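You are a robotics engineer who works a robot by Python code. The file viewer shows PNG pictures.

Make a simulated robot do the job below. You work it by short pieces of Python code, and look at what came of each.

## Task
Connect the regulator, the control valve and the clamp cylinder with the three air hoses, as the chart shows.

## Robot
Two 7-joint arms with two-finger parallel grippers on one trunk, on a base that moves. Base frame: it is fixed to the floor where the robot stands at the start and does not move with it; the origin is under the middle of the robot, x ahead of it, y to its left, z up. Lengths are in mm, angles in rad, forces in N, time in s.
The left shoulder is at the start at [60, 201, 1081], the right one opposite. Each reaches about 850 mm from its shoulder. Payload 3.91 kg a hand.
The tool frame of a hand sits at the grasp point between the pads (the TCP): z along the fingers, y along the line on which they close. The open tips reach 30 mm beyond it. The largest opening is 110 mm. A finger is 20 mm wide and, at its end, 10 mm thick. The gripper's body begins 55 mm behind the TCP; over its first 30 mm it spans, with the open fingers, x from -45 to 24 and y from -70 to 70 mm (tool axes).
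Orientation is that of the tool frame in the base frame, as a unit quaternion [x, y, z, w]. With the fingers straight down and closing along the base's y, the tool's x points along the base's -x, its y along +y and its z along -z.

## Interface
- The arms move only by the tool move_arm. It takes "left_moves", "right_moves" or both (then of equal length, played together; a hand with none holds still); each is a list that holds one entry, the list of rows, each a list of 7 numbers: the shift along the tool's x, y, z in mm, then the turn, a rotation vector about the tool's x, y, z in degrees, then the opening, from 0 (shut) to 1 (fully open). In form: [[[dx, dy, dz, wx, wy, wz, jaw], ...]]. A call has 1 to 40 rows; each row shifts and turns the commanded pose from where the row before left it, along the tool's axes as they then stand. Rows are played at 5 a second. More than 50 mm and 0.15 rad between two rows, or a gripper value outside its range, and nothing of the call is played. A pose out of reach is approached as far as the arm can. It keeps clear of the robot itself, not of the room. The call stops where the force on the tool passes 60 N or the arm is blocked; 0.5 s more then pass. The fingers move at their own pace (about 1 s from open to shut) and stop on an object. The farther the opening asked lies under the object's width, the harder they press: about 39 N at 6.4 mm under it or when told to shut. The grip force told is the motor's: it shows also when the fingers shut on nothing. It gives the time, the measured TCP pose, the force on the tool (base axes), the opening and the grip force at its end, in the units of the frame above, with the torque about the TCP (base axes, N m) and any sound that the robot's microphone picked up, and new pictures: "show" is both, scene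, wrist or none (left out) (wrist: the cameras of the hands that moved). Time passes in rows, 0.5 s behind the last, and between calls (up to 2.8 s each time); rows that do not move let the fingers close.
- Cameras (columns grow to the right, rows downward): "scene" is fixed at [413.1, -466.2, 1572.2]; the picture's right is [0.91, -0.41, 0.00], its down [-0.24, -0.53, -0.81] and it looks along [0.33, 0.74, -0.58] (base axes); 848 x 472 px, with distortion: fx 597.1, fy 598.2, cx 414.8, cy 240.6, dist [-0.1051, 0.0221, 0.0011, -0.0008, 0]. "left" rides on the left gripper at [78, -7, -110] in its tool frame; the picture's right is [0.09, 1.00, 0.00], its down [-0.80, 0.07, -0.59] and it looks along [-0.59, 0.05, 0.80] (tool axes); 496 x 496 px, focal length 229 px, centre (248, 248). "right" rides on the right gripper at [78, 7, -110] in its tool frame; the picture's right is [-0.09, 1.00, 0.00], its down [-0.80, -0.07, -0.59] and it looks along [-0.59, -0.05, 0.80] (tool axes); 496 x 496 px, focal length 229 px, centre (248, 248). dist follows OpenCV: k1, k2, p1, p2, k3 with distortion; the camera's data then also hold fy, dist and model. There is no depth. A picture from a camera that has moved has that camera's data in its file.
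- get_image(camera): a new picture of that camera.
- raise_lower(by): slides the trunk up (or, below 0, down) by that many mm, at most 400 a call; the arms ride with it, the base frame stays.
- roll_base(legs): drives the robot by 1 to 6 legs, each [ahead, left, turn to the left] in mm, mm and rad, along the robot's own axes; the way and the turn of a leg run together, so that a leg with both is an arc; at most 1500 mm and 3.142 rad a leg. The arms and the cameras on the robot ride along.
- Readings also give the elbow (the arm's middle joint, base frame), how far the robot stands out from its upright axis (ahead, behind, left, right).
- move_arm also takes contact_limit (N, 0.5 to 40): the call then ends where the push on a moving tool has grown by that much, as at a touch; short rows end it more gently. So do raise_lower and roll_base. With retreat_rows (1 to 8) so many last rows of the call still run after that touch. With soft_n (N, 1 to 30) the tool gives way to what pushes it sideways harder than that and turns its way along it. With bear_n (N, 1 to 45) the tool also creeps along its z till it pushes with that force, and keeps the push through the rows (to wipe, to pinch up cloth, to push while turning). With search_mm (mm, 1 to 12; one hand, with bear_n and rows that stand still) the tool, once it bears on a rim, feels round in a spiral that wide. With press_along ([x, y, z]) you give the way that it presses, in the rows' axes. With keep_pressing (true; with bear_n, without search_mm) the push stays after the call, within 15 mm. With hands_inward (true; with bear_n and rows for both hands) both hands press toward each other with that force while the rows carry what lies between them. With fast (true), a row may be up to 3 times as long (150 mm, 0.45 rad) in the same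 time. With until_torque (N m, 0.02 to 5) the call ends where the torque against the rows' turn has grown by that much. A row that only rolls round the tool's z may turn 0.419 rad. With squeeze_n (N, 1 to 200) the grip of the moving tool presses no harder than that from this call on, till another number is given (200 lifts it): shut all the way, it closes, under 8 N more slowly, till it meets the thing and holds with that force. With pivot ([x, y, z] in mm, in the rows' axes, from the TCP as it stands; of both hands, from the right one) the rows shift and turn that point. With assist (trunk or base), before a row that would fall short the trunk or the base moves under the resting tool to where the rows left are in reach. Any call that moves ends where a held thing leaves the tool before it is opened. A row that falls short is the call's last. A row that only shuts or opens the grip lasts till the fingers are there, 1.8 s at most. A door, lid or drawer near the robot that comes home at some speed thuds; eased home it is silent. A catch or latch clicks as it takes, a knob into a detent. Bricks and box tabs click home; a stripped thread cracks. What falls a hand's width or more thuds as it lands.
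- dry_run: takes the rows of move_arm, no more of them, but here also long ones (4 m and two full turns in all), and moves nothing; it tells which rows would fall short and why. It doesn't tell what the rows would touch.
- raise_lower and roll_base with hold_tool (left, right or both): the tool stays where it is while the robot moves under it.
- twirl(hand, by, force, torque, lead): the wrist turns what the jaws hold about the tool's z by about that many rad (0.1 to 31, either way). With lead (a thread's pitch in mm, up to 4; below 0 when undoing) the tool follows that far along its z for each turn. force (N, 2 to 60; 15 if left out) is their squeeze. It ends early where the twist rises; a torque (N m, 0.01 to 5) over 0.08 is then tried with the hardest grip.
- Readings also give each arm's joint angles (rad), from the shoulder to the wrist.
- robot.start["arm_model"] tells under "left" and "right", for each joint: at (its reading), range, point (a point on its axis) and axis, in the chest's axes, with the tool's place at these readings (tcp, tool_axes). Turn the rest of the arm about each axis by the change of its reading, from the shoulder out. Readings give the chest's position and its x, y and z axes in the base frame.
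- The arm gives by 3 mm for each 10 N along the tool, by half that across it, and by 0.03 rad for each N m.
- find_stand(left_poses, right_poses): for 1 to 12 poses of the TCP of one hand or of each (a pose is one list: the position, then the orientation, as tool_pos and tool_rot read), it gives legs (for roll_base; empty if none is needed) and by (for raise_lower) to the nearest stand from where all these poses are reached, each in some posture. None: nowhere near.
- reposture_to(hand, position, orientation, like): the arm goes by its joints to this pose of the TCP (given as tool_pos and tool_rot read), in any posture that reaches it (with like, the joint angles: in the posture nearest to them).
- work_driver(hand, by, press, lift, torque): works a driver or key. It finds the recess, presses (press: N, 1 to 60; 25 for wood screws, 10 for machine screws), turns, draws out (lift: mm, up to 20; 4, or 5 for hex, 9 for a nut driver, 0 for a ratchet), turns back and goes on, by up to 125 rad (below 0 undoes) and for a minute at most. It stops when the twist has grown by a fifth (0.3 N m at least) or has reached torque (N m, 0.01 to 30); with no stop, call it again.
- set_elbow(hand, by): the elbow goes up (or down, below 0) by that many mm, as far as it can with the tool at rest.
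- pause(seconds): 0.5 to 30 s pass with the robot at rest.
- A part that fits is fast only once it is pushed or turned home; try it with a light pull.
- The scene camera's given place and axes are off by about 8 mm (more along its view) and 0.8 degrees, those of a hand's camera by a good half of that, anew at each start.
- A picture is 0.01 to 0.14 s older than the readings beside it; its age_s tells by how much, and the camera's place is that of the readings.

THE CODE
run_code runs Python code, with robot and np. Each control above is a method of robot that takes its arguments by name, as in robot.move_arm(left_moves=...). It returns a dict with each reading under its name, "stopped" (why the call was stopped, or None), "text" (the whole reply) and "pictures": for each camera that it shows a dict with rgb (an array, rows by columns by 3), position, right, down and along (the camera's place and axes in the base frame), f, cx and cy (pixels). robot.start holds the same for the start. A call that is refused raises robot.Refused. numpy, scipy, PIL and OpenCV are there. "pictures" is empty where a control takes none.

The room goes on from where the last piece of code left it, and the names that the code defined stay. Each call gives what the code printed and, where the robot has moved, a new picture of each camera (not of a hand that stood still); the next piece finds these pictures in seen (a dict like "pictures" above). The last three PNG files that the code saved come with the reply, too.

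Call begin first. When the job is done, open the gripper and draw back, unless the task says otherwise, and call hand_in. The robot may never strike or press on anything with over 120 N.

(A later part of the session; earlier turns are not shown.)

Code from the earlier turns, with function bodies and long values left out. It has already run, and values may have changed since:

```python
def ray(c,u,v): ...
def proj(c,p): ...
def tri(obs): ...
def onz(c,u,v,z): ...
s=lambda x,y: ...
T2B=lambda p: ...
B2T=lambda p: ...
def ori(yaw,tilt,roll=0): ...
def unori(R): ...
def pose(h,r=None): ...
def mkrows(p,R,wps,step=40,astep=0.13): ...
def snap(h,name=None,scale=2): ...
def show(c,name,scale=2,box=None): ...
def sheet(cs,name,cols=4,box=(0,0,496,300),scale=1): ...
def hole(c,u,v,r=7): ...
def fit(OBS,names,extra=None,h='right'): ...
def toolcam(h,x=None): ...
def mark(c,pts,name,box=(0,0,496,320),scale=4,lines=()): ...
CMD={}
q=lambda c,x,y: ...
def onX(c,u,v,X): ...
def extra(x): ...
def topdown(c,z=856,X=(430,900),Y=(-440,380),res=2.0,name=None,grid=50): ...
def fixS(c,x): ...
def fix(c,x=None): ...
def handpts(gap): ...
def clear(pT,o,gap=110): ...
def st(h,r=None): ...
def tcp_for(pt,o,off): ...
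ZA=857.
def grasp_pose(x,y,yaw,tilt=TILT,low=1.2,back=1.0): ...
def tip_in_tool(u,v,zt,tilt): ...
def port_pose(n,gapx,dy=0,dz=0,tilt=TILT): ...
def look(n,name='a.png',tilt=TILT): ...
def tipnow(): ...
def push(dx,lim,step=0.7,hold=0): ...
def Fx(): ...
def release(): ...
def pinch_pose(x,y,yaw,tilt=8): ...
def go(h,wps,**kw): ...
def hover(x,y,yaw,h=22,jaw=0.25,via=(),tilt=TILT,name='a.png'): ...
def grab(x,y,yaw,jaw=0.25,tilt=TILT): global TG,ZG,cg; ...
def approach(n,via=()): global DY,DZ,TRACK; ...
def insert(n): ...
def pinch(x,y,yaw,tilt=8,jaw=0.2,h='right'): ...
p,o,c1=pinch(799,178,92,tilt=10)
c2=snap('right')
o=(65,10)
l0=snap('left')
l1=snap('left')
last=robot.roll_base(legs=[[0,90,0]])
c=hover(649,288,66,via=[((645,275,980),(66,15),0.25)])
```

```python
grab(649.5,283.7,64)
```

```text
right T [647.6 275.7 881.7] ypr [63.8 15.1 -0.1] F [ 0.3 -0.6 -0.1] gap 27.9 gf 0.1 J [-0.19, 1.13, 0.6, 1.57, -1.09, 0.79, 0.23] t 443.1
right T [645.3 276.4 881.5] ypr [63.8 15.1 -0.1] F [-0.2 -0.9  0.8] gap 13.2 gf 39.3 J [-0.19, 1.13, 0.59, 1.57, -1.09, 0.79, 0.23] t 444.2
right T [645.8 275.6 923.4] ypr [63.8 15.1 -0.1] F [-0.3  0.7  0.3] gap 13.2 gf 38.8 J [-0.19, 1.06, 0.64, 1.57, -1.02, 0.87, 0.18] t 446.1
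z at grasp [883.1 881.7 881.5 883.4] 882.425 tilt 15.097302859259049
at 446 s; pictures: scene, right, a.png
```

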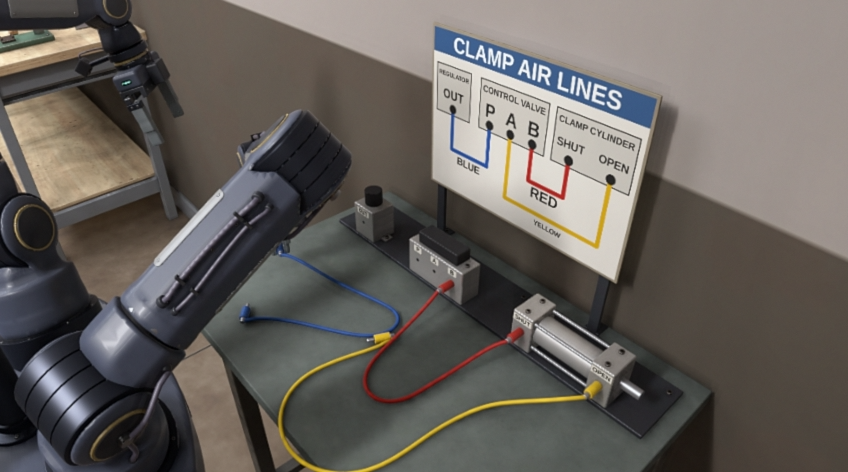

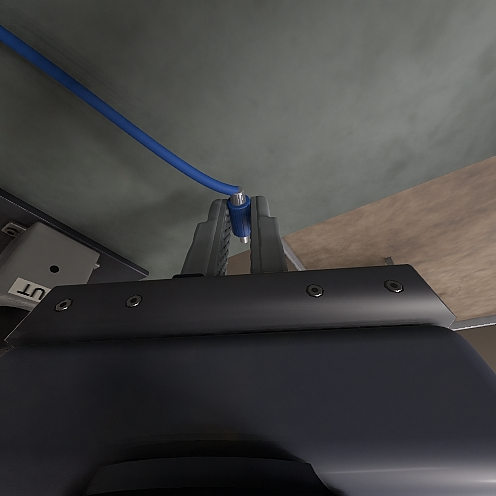

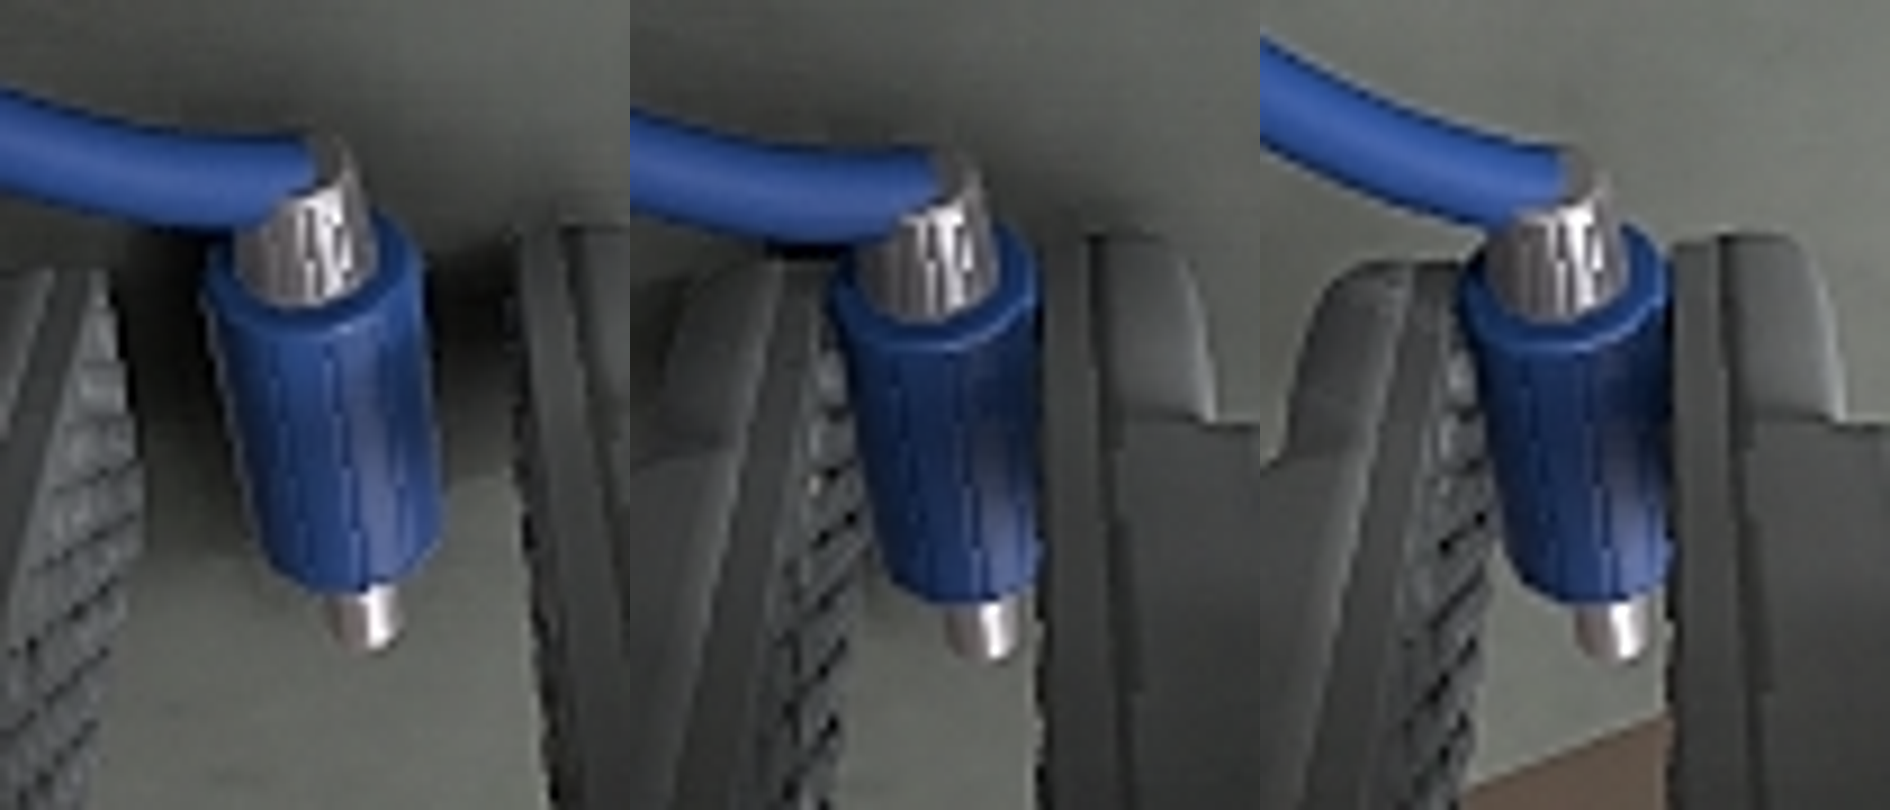

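```python
TIP=tip_in_tool(243.7,240.7,ZG,TG)
pp,oo=port_pose('OUT',-16)
go('right',[((700,290,945),(30,15)),(pp,oo)],dry=True,step=400,astep=2)
approach('OUT',via=[((690,295,945),(35,15))])
```

```text
tip rel TCP (level frame) [ 34.9   0.2 -25.4]
every row is in reach
clear (np.float64(38.8), 'reg', np.float64(5.2))
right T [781.2 255.2 921.4] ypr [ 0.3 15.1  0.2] F [-0.5  0.4 -1.5] gap 13.2 gf 38.5 J [-0.36, 1.21, 0.37, 1.05, -0.94, 1.04, 0.99] t 451.5
pred px 243.6 248.7 found 244.0 249.6 area 44 hole-tip (cmd pose) [11.9 -0.8 -0.9] hole [827.2 254.5 894.1] meas-cmd [0.8 0.4 1. ]
right T [783.7 254.  919.1] ypr [ 0.3 15.1  0.2] F [-0.3  0.3  0.3] gap 13.2 gf 38.8 J [-0.36, 1.22, 0.37, 1.04, -0.94, 1.05, 0.98] t 452.6
pred px 244.2 249.7 found 244.3 248.5 area 43 hole-tip (cmd pose) [ 8.9 -0.3  0.4] hole [827.2 254.2 894.8] meas-cmd [ 0.3  0.  -0.7]
DY,DZ -1.016475365522308 -0.39287499773977286
at 453 s; pictures: scene, right, b.png, a.png
```

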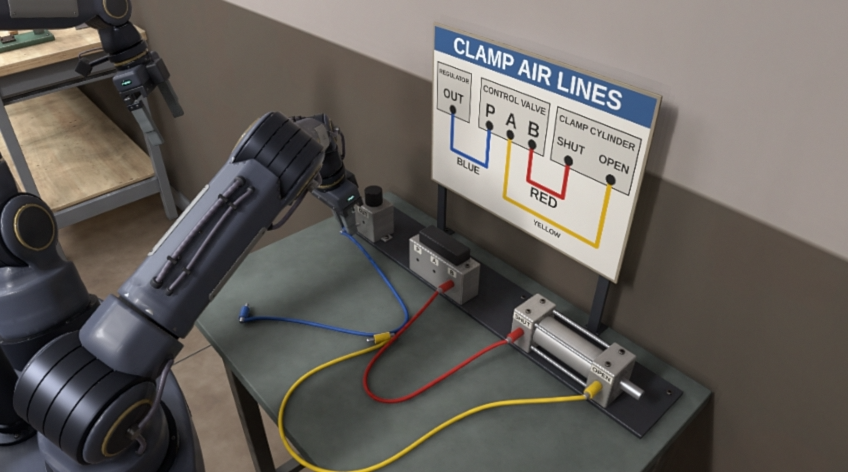

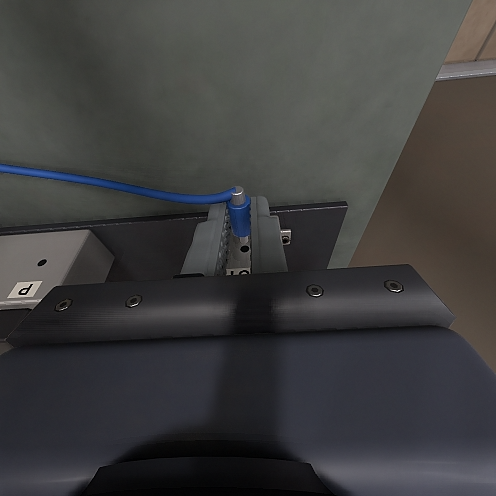

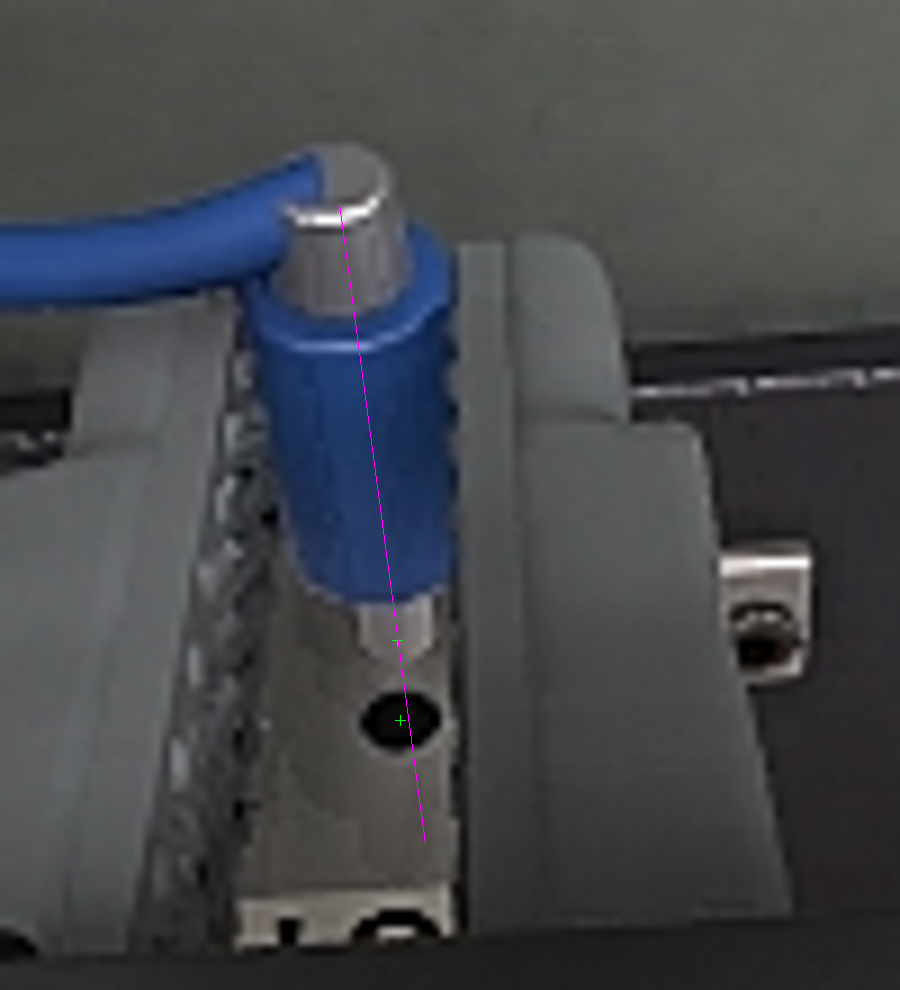

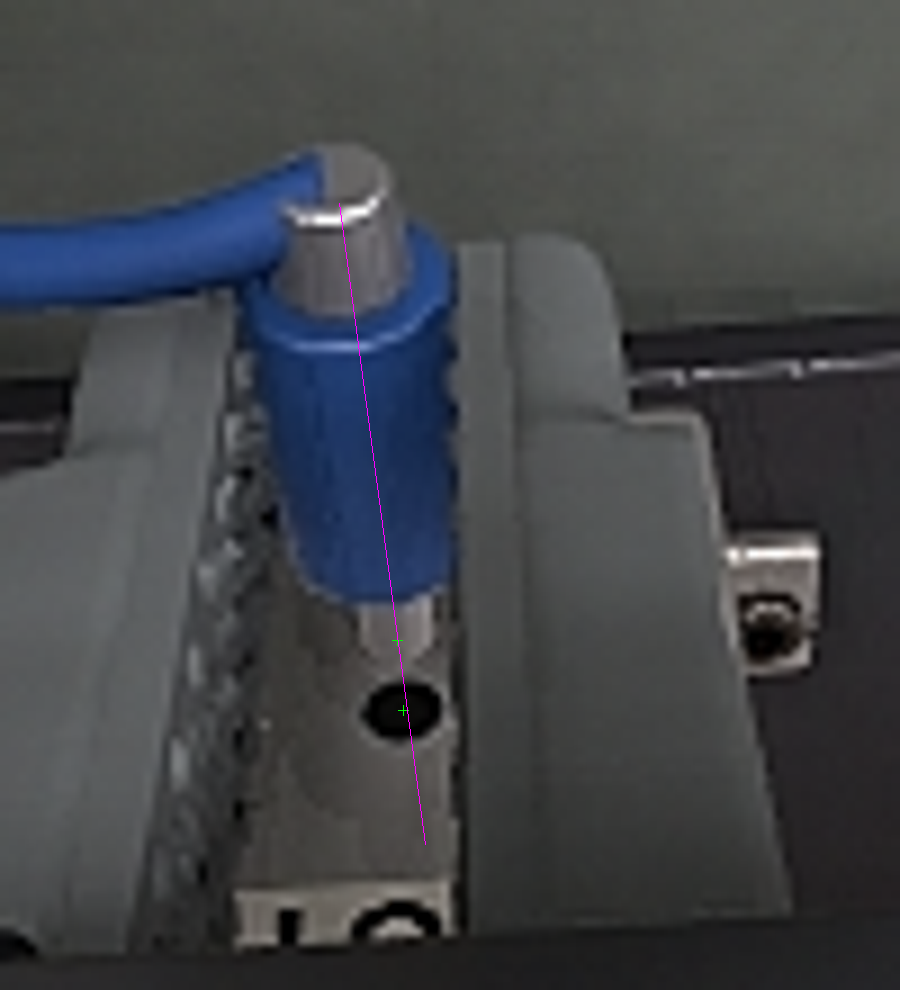

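```python
ok=insert('OUT')
if ok:
    release();TRACK=True
    c=snap('right');show(c,'a.png',5,(170,130,370,280))
    go('right',[((740,220,1030),(0,10),1.0),((640,130,1070),(0,-5),1.0)],hold=3)
    c=snap('right');topdown(c,z=ZA,X=(450,850),Y=(-80,370),res=3,name='b.png',grid=20)
```

```text
right T [801.6 254.4 918.8] ypr [ 0.2 14.8 -0.2] F [-1.  -1.  -0.4] gap 13.2 gf 39.0 J [-0.36, 1.26, 0.37, 0.94, -0.92, 1.09, 0.92] t 457.7
   >> stopped in row 18 (right hand): the force on the tool changed by as much as was asked; the commanded pose now lies on the row's line, as far along as the tool got
   tip [836.4 254.6 893.2]
right T [801.8 254.4 919.1] ypr [ 0.1 14.2 -0.4] F [-9.  -1.4 -1.8] gap 13.2 gf 39.3 J [-0.36, 1.27, 0.38, 0.92, -0.91, 1.1, 0.91] t 459.0
   tip [836.3 254.6 893.1] [-0.11, 0.22, -0.1]
right T [801.3 254.1 919.5] ypr [ 0.1 14.  -0.3] F [-12.3  -2.4  -0.2] gap 13.2 gf 39.3 J [-0.36, 1.28, 0.38, 0.9, -0.9, 1.11, 0.9] t 460.4
   tip [835.7 254.2 893.4] [-0.13, 0.29, -0.02]
right T [805.7 254.  919.6] ypr [ 0.  14.4 -0.2] F [-9.6 -1.8  1. ] gap 13.2 gf 39.0 J [-0.36, 1.28, 0.38, 0.89, -0.91, 1.11, 0.89] t 461.8
   >> heard: snap
   tip [840.2 254.2 893.7] [-0.15, 0.18, -0.1]
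right T [806.5 254.5 919.6] ypr [ 0.1 14.1 -0.5] F [-15.6  -3.7   1.7] gap 13.2 gf 39.5 J [-0.36, 1.29, 0.38, 0.87, -0.9, 1.12, 0.88] t 463.2
   tip [840.9 254.6 893.6] [-0.17, 0.22, -0.1]
snapped True
right T [806.3 254.5 919.5] ypr [ 0.2 14.2 -0.2] F [-8.9 -2.5  0.6] gap 13.2 gf 38.8 J [-0.36, 1.28, 0.37, 0.89, -0.91, 1.11, 0.89] t 464.6
   tip [840.8 254.7 893.6] [-0.1, 0.16, -0.07]
right T [806.2 254.4 919.4] ypr [ 0.  14.5 -0.3] F [-4.4 -1.8 -0.2] gap 13.2 gf 39.3 J [-0.36, 1.28, 0.37, 0.9, -0.91, 1.1, 0.9] t 466.0
   tip [840.8 254.5 893.6] [-0.04, 0.13, -0.04]
right T [806.1 254.3 919.3] ypr [ 0.3 14.7 -0.1] F [ 2.7  0.3 -3.8] gap 13.2 gf 38.8 J [-0.36, 1.27, 0.37, 0.91, -0.91, 1.09, 0.9] t 467.4
   tip [840.8 254.7 893.7] [-0.01, 0.06, 0.02]
right T [806.1 254.2 919.2] ypr [ 0.2 14.9  0. ] F [ 5.4  1.6 -4.2] gap 13.2 gf 39.1 J [-0.36, 1.27, 0.37, 0.92, -0.91, 1.09, 0.91] t 468.8
   tip [840.8 254.6 893.6] [0.02, 0.01, 0.05]
holds True
right T [806.4 254.3 919.8] ypr [ 0.2 14.7 -0.2] F [-0.7  0.6  0. ] gap 27.3 gf 0.1 J [-0.36, 1.28, 0.37, 0.9, -0.91, 1.1, 0.9] t 470.9
right T [779.2 254.  980.4] ypr [ 0.1 14.7 -0.1] F [-0.4 -1.   0.5] gap 27.3 gf 0.1 J [-0.39, 1.13, 0.38, 1.01, -0.87, 1.16, 0.93] t 473.9
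right T [ 638.7  129.8 1070.2] ypr [-0.3 -4.8  0.2] F [-0.  -0.4  0.4] gap 110.3 gf 0.0 J [-0.14, 0.66, 0.55, 1.48, -0.56, 1.4, 0.85] t 475.8
at 476 s; pictures: scene, right, a.png, b.png
```

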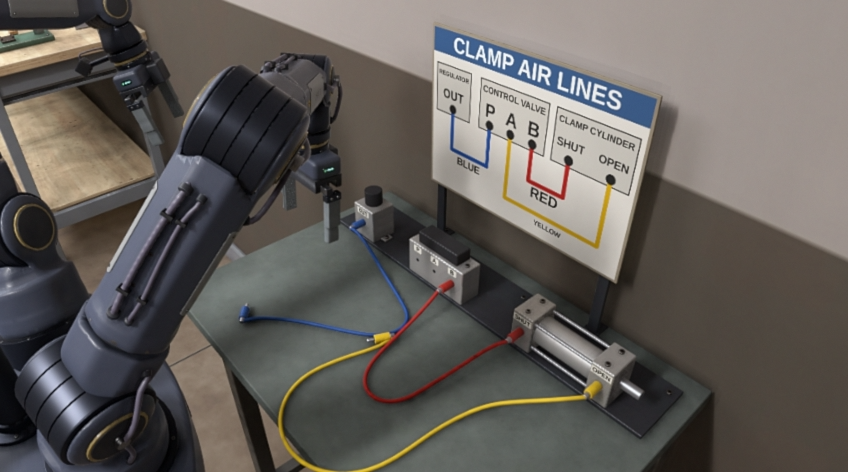

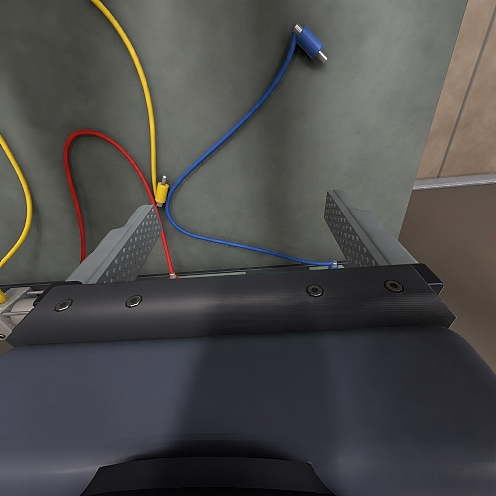

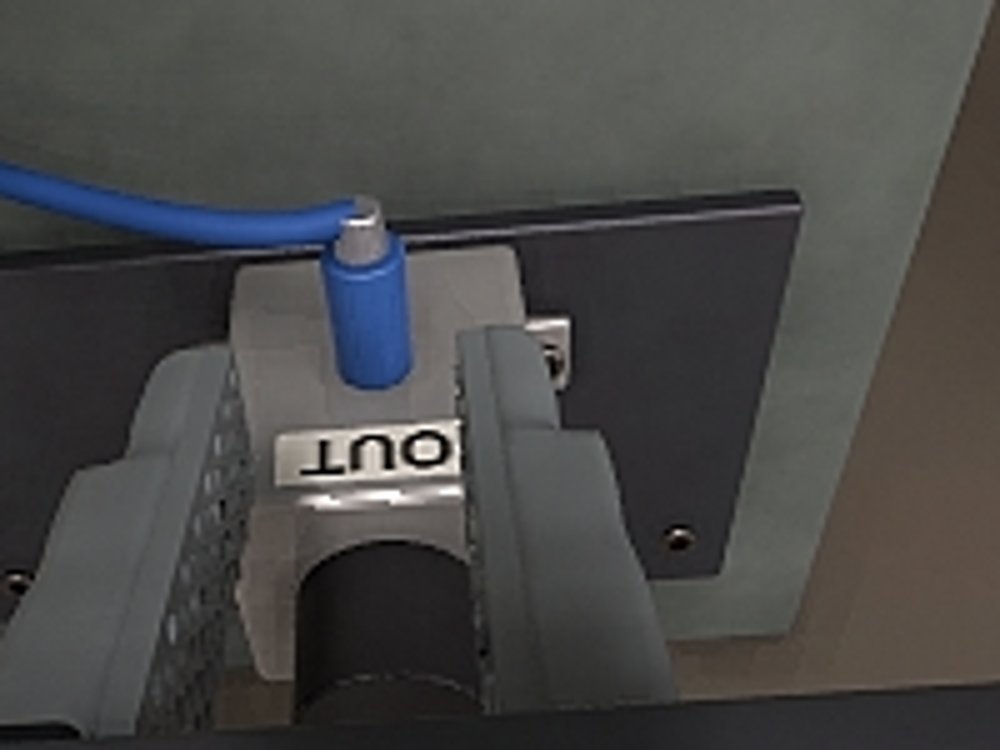

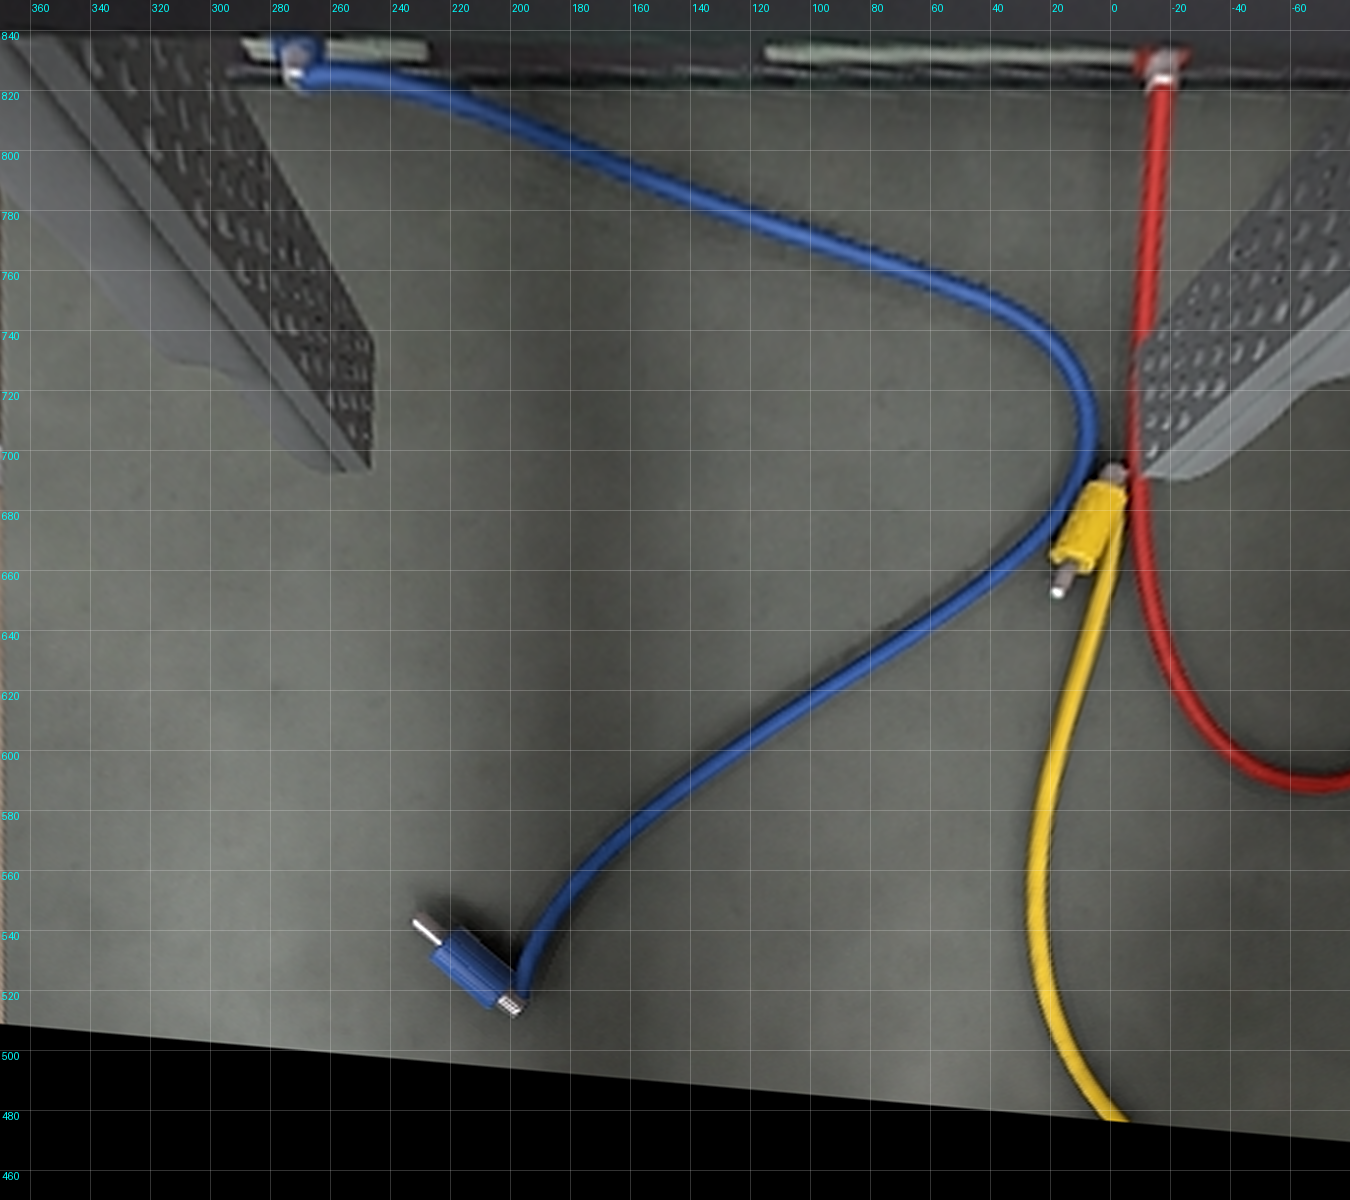

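```python
go('left',[((640,430,1100),(-90,22),1.0)],quiet=True)
go('right',[((570,165,1000),(70,5),0.3),((560,172,960),(140,8),0.2)],quiet=True)
p,o,c1=pinch(558,175,138,tilt=8)
c2=snap('right')
go('right',[(p+[0,0,60],o),((565,190,1050),(125,8)),((550,230,1200),(90,8)),((535,215,1270),(60,8))],step=12,astep=0.08,hold=3)
sheet([c1,c2,snap('left'),snap('right')],'a.png',2,scale=2)
```

```text
clear (np.float64(1.7), 'valve', np.float64(158.3))
right T [561.5 173.  882.8] ypr [138.    8.    0.1] F [ 0.3 -0.5  0.6] gap 22.3 gf 0.1 J [0.12, 1.08, 0.83, 1.88, -1.11, 1.06, -1.03] t 484.7
right T [561.2 172.9 883. ] ypr [138.    8.1   0.1] F [-0.4 -0.5 -0.4] gap 5.1 gf 17.2 J [0.12, 1.07, 0.83, 1.88, -1.1, 1.05, -1.03] t 487.5
right T [ 533.6  216.8 1271.1] ypr [60.2  8.   0.3] F [ 0.2  0.2 -0.2] gap 5.1 gf 16.5 J [-0.36, 0.51, 0.89, 1.24, -0.54, 1.74, 0.11] t 495.4
at 496 s; pictures: scene, right, left, a.png
```

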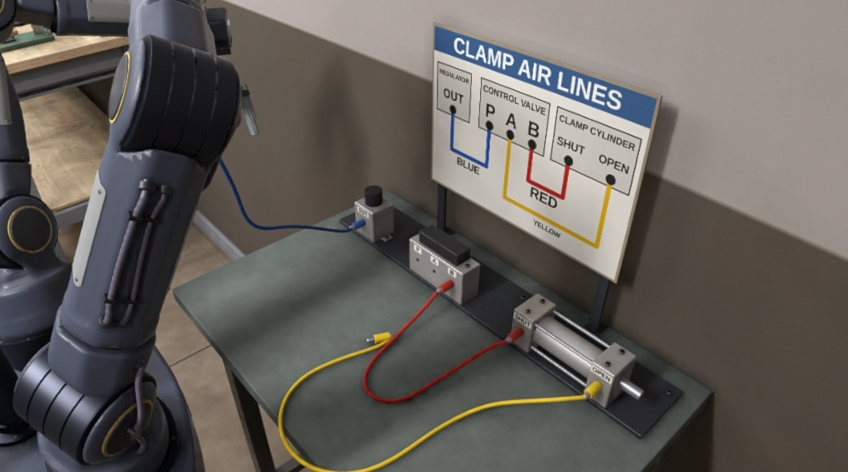

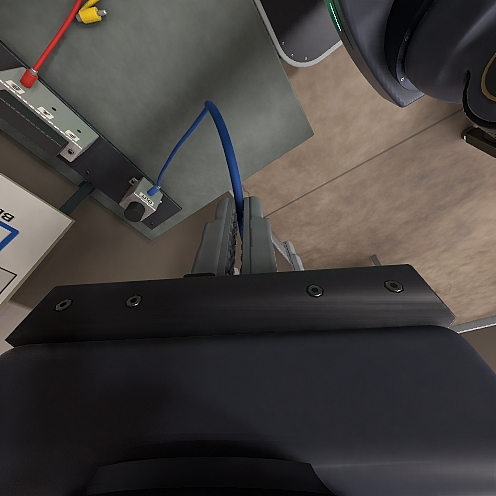

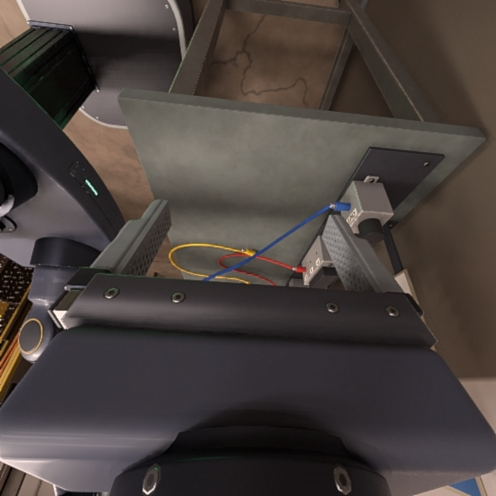

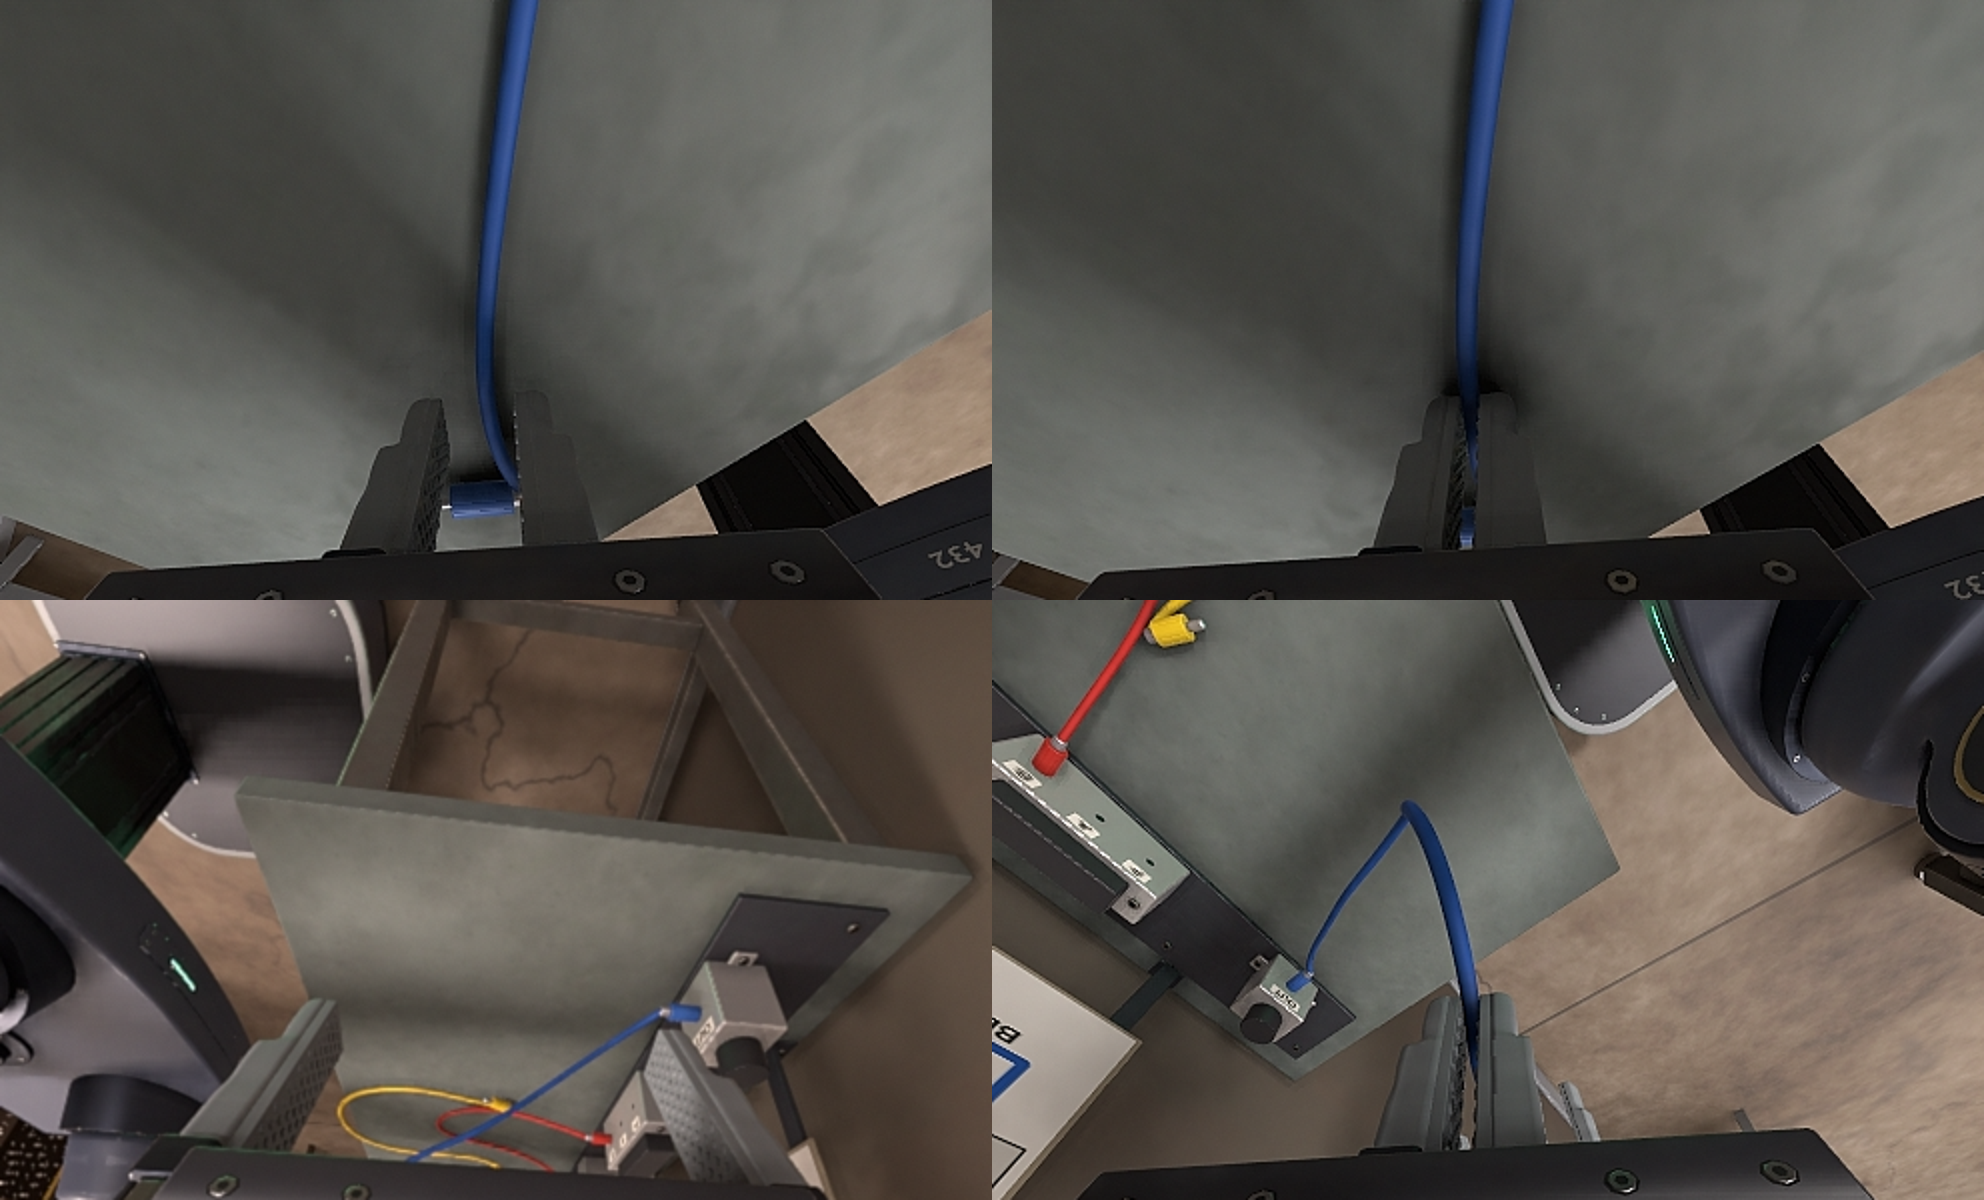

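```python
go('right',[((540,260,1230),(10,8)),((560,240,1150),(-25,8)),((600,170,1070),(-35,8))],step=12,astep=0.08,hold=2)
ims=[snap('left'),snap('right')]
go('right',[((660,130,1010),(-25,8)),((705,125,968),(-10,8))],step=10,astep=0.08,hold=4)
ims+=[snap('left'),snap('right')]
sheet(ims,'a.png',2,scale=2)
```

```text
right T [ 601.2  167.8 1070.8] ypr [-35.2   8.    0. ] F [-0.6  0.6 -0.3] gap 5.0 gf 16.9 J [-0.39, 0.58, 0.42, 1.65, -0.65, 1.26, 1.67] t 504.4
right T [705.1 124.  969.1] ypr [-10.3   8.1   0.2] F [ 0.4 -0.1 -0.6] gap 5.1 gf 16.9 J [-0.16, 0.82, 0.39, 1.54, -0.81, 1.03, 1.09] t 509.8
at 511 s; pictures: scene, right, a.png
```

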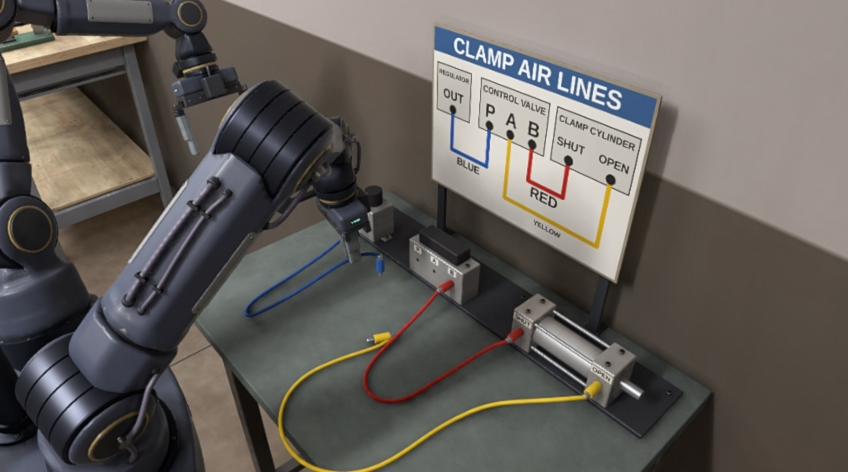

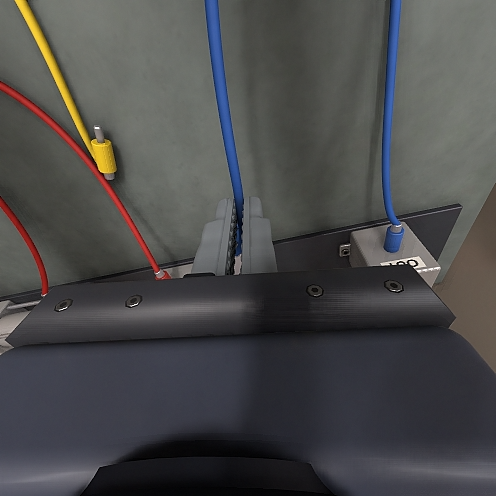

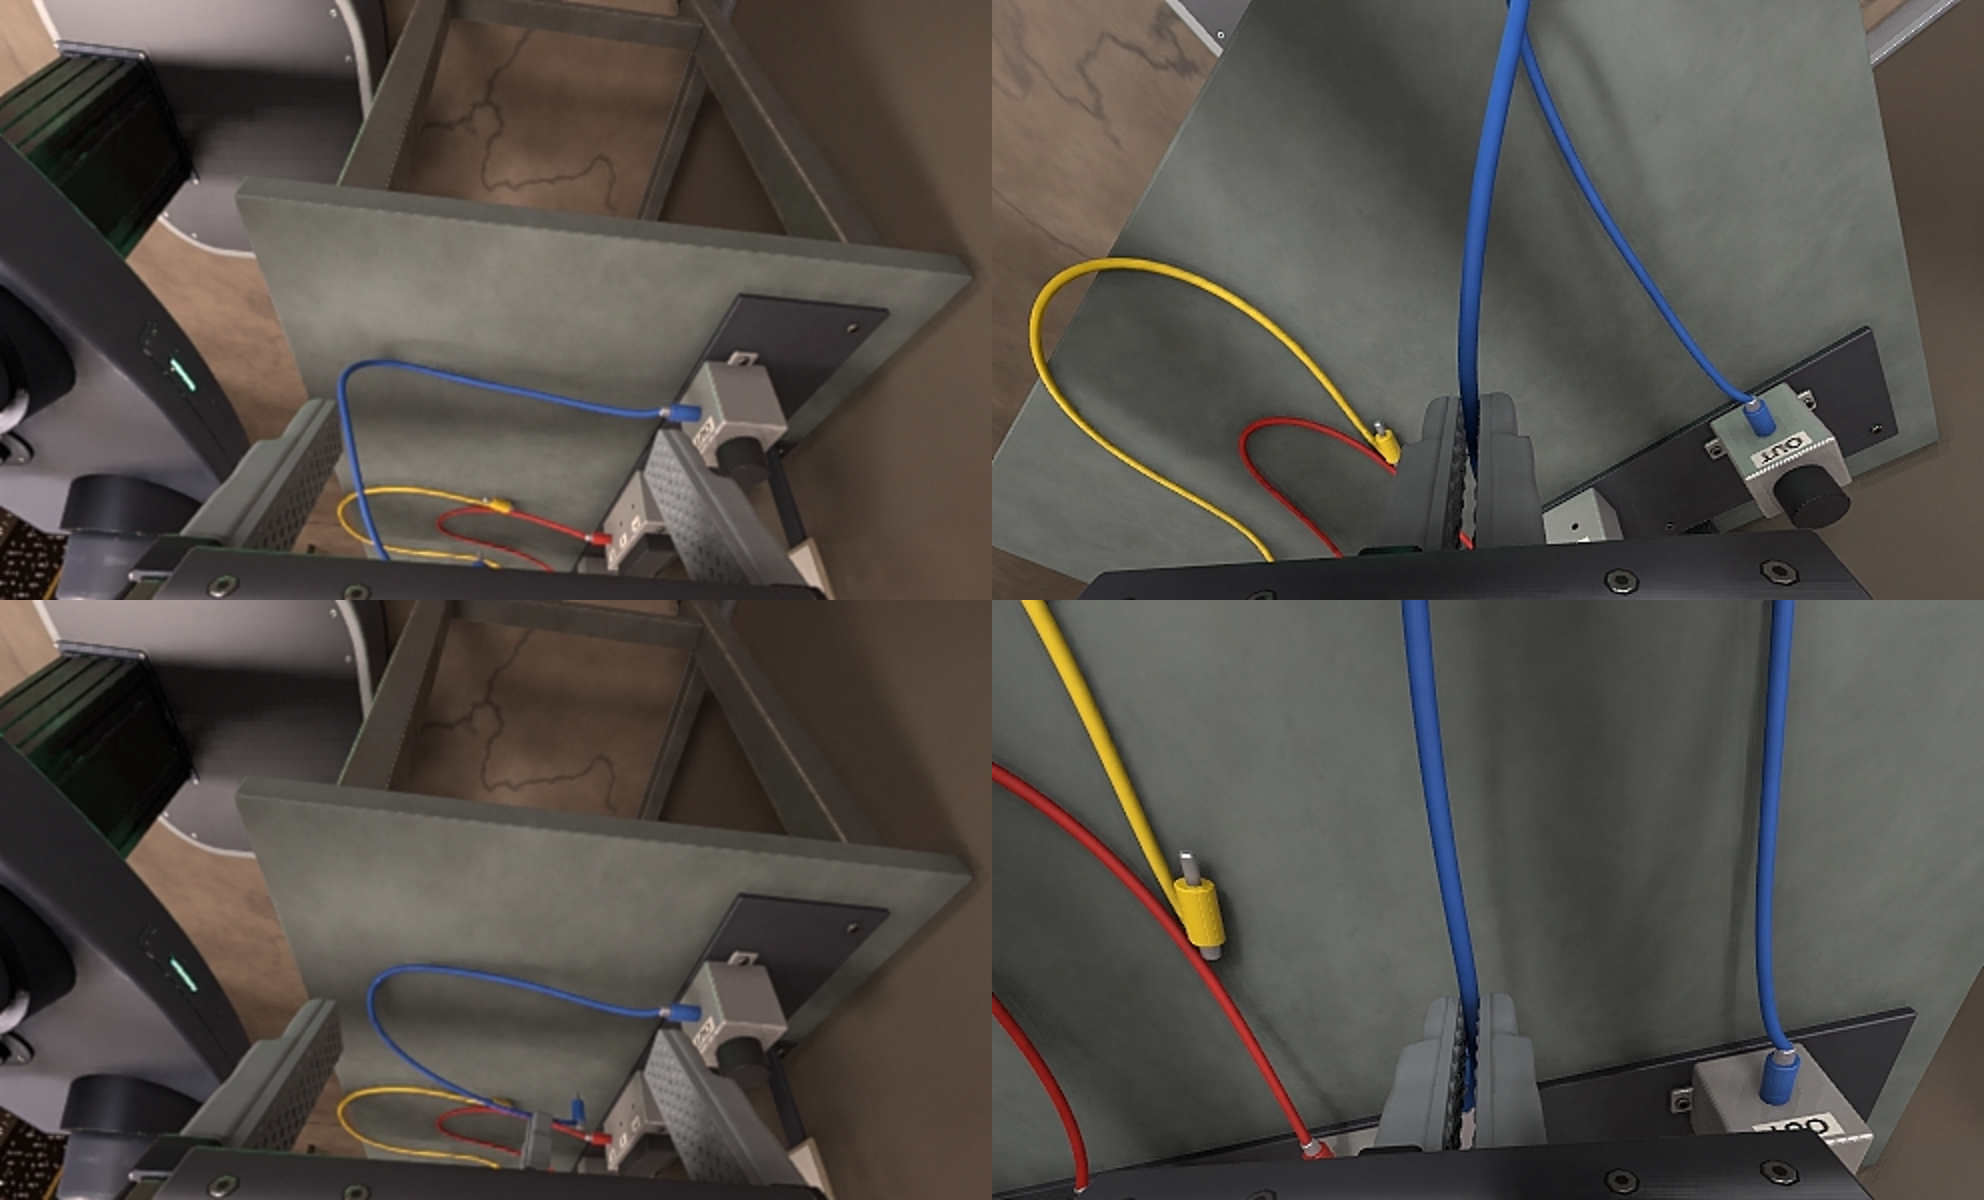

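```python
o=(-10,8)
go('right',[((712,125,950),o),((672,132,915),o),((650,136,885),o)],step=5,hold=2)
go('right',[((650,136,885),o,0.25)],hold=3,squeeze_n=200)
go('right',[((650,136,940),o,0.25),((690,90,1020),(0,0),1.0)],hold=3)
c=snap('right');topdown(c,z=ZA,X=(540,850),Y=(-80,330),res=3.5,name='b.png',grid=20)
```

```text
right T [649.2 136.4 885.7] ypr [-10.3   8.1   0.2] F [ 0.5 -0.7 -0.7] gap 5.1 gf 17.1 J [-0.21, 0.89, 0.3, 1.77, -0.97, 0.79, 1.36] t 517.2
right T [649.1 137.2 886.2] ypr [-10.1   7.8  -0.2] F [-0.3 -0.1  0.2] gap 27.1 gf 0.1 J [-0.21, 0.9, 0.3, 1.76, -0.97, 0.8, 1.35] t 518.1
right T [ 689.5   87.4 1021.1] ypr [0.3 0.  0.1] F [0.1 0.6 0.1] gap 110.0 gf 0.0 J [-0.04, 0.73, 0.5, 1.48, -0.68, 1.26, 0.75] t 519.8
at 520 s; pictures: scene, right, b.png
```

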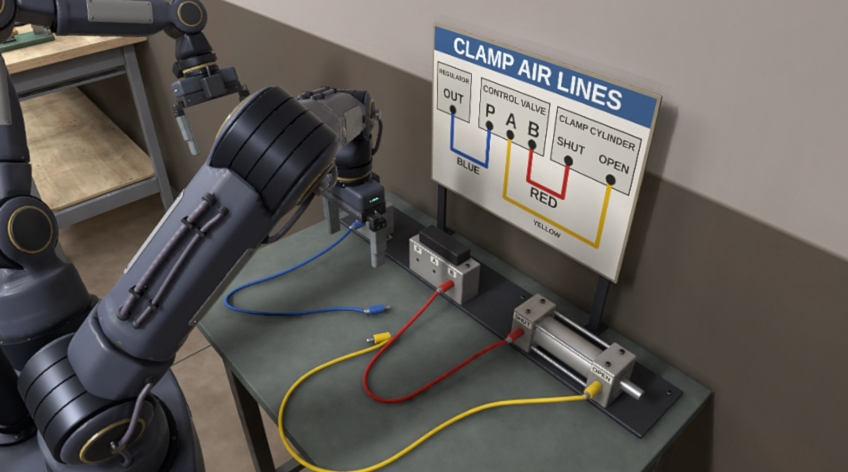

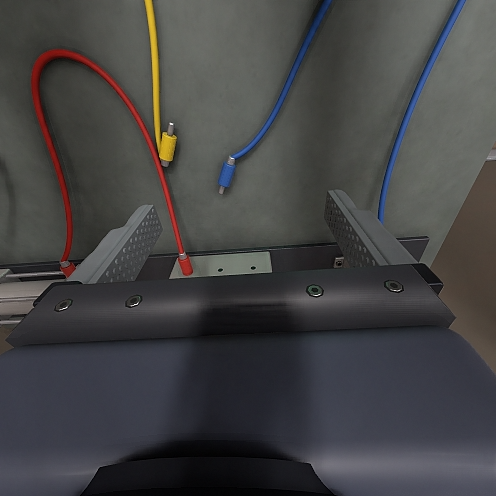

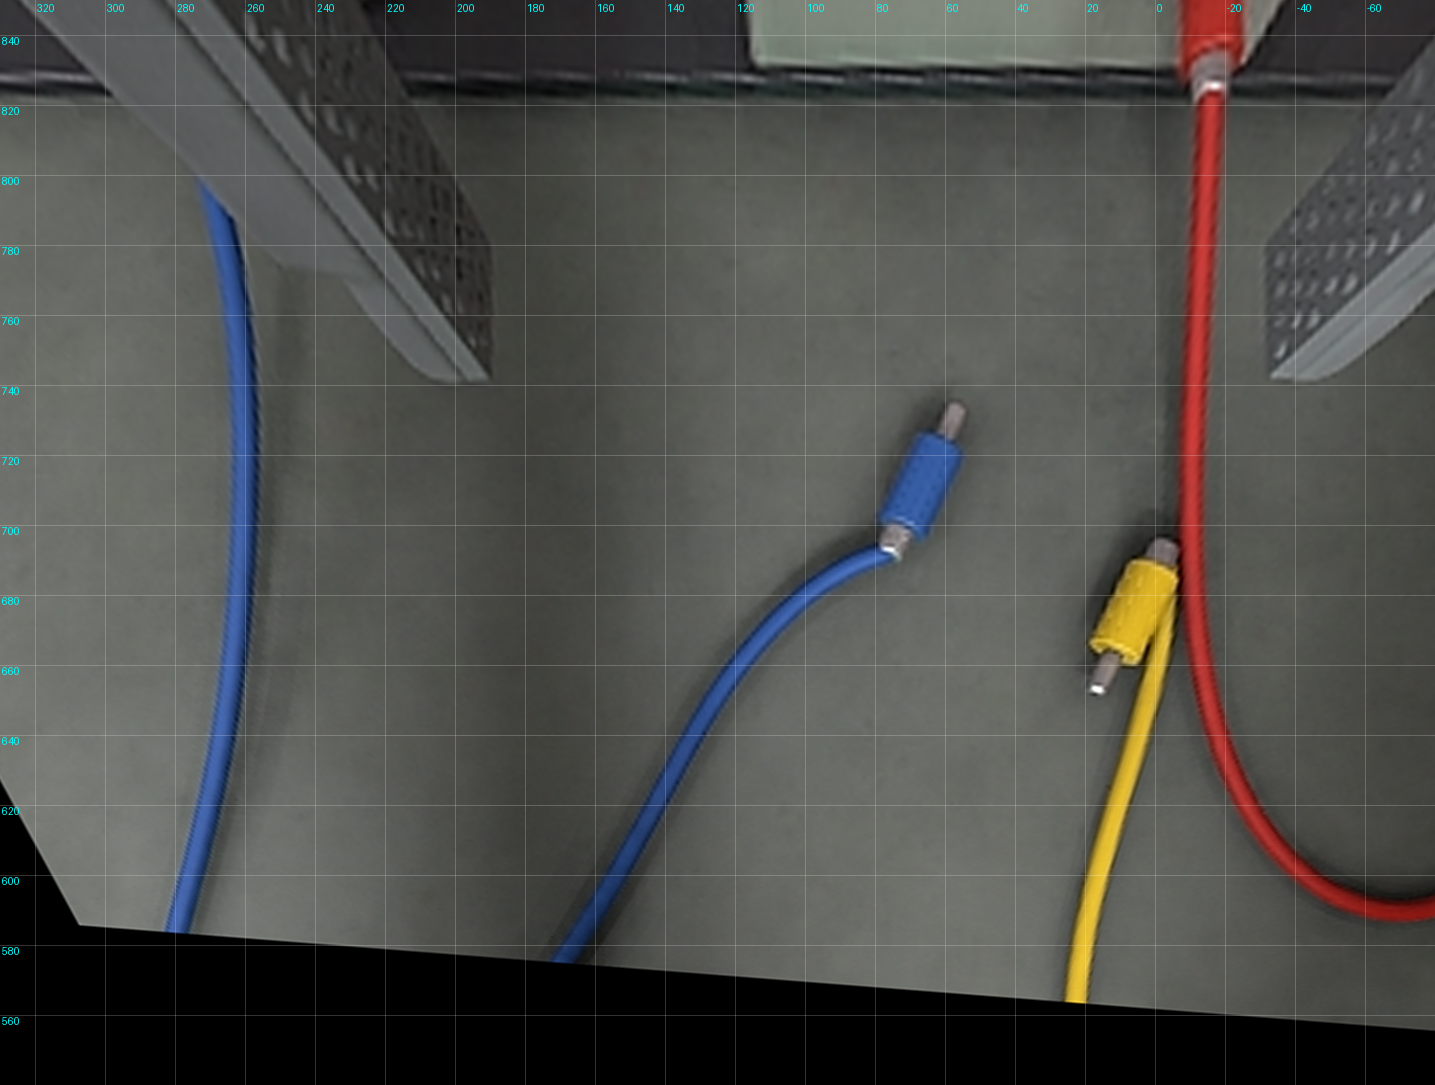

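```python
c=hover(709.5,67.5,-24,via=[((700,70,970),(-24,15),0.25)])
```

```text
clear (np.float64(1.2), 'valve', np.float64(71.8))
right T [700.9  68.7 904.7] ypr [-24.   15.2  -0.1] F [-0.1 -0.2  0.7] gap 27.4 gf 0.1 J [-0.15, 0.82, 0.21, 1.72, -1.03, 0.79, 1.49] t 521.9
at 522 s; pictures: scene, right, a.png
```

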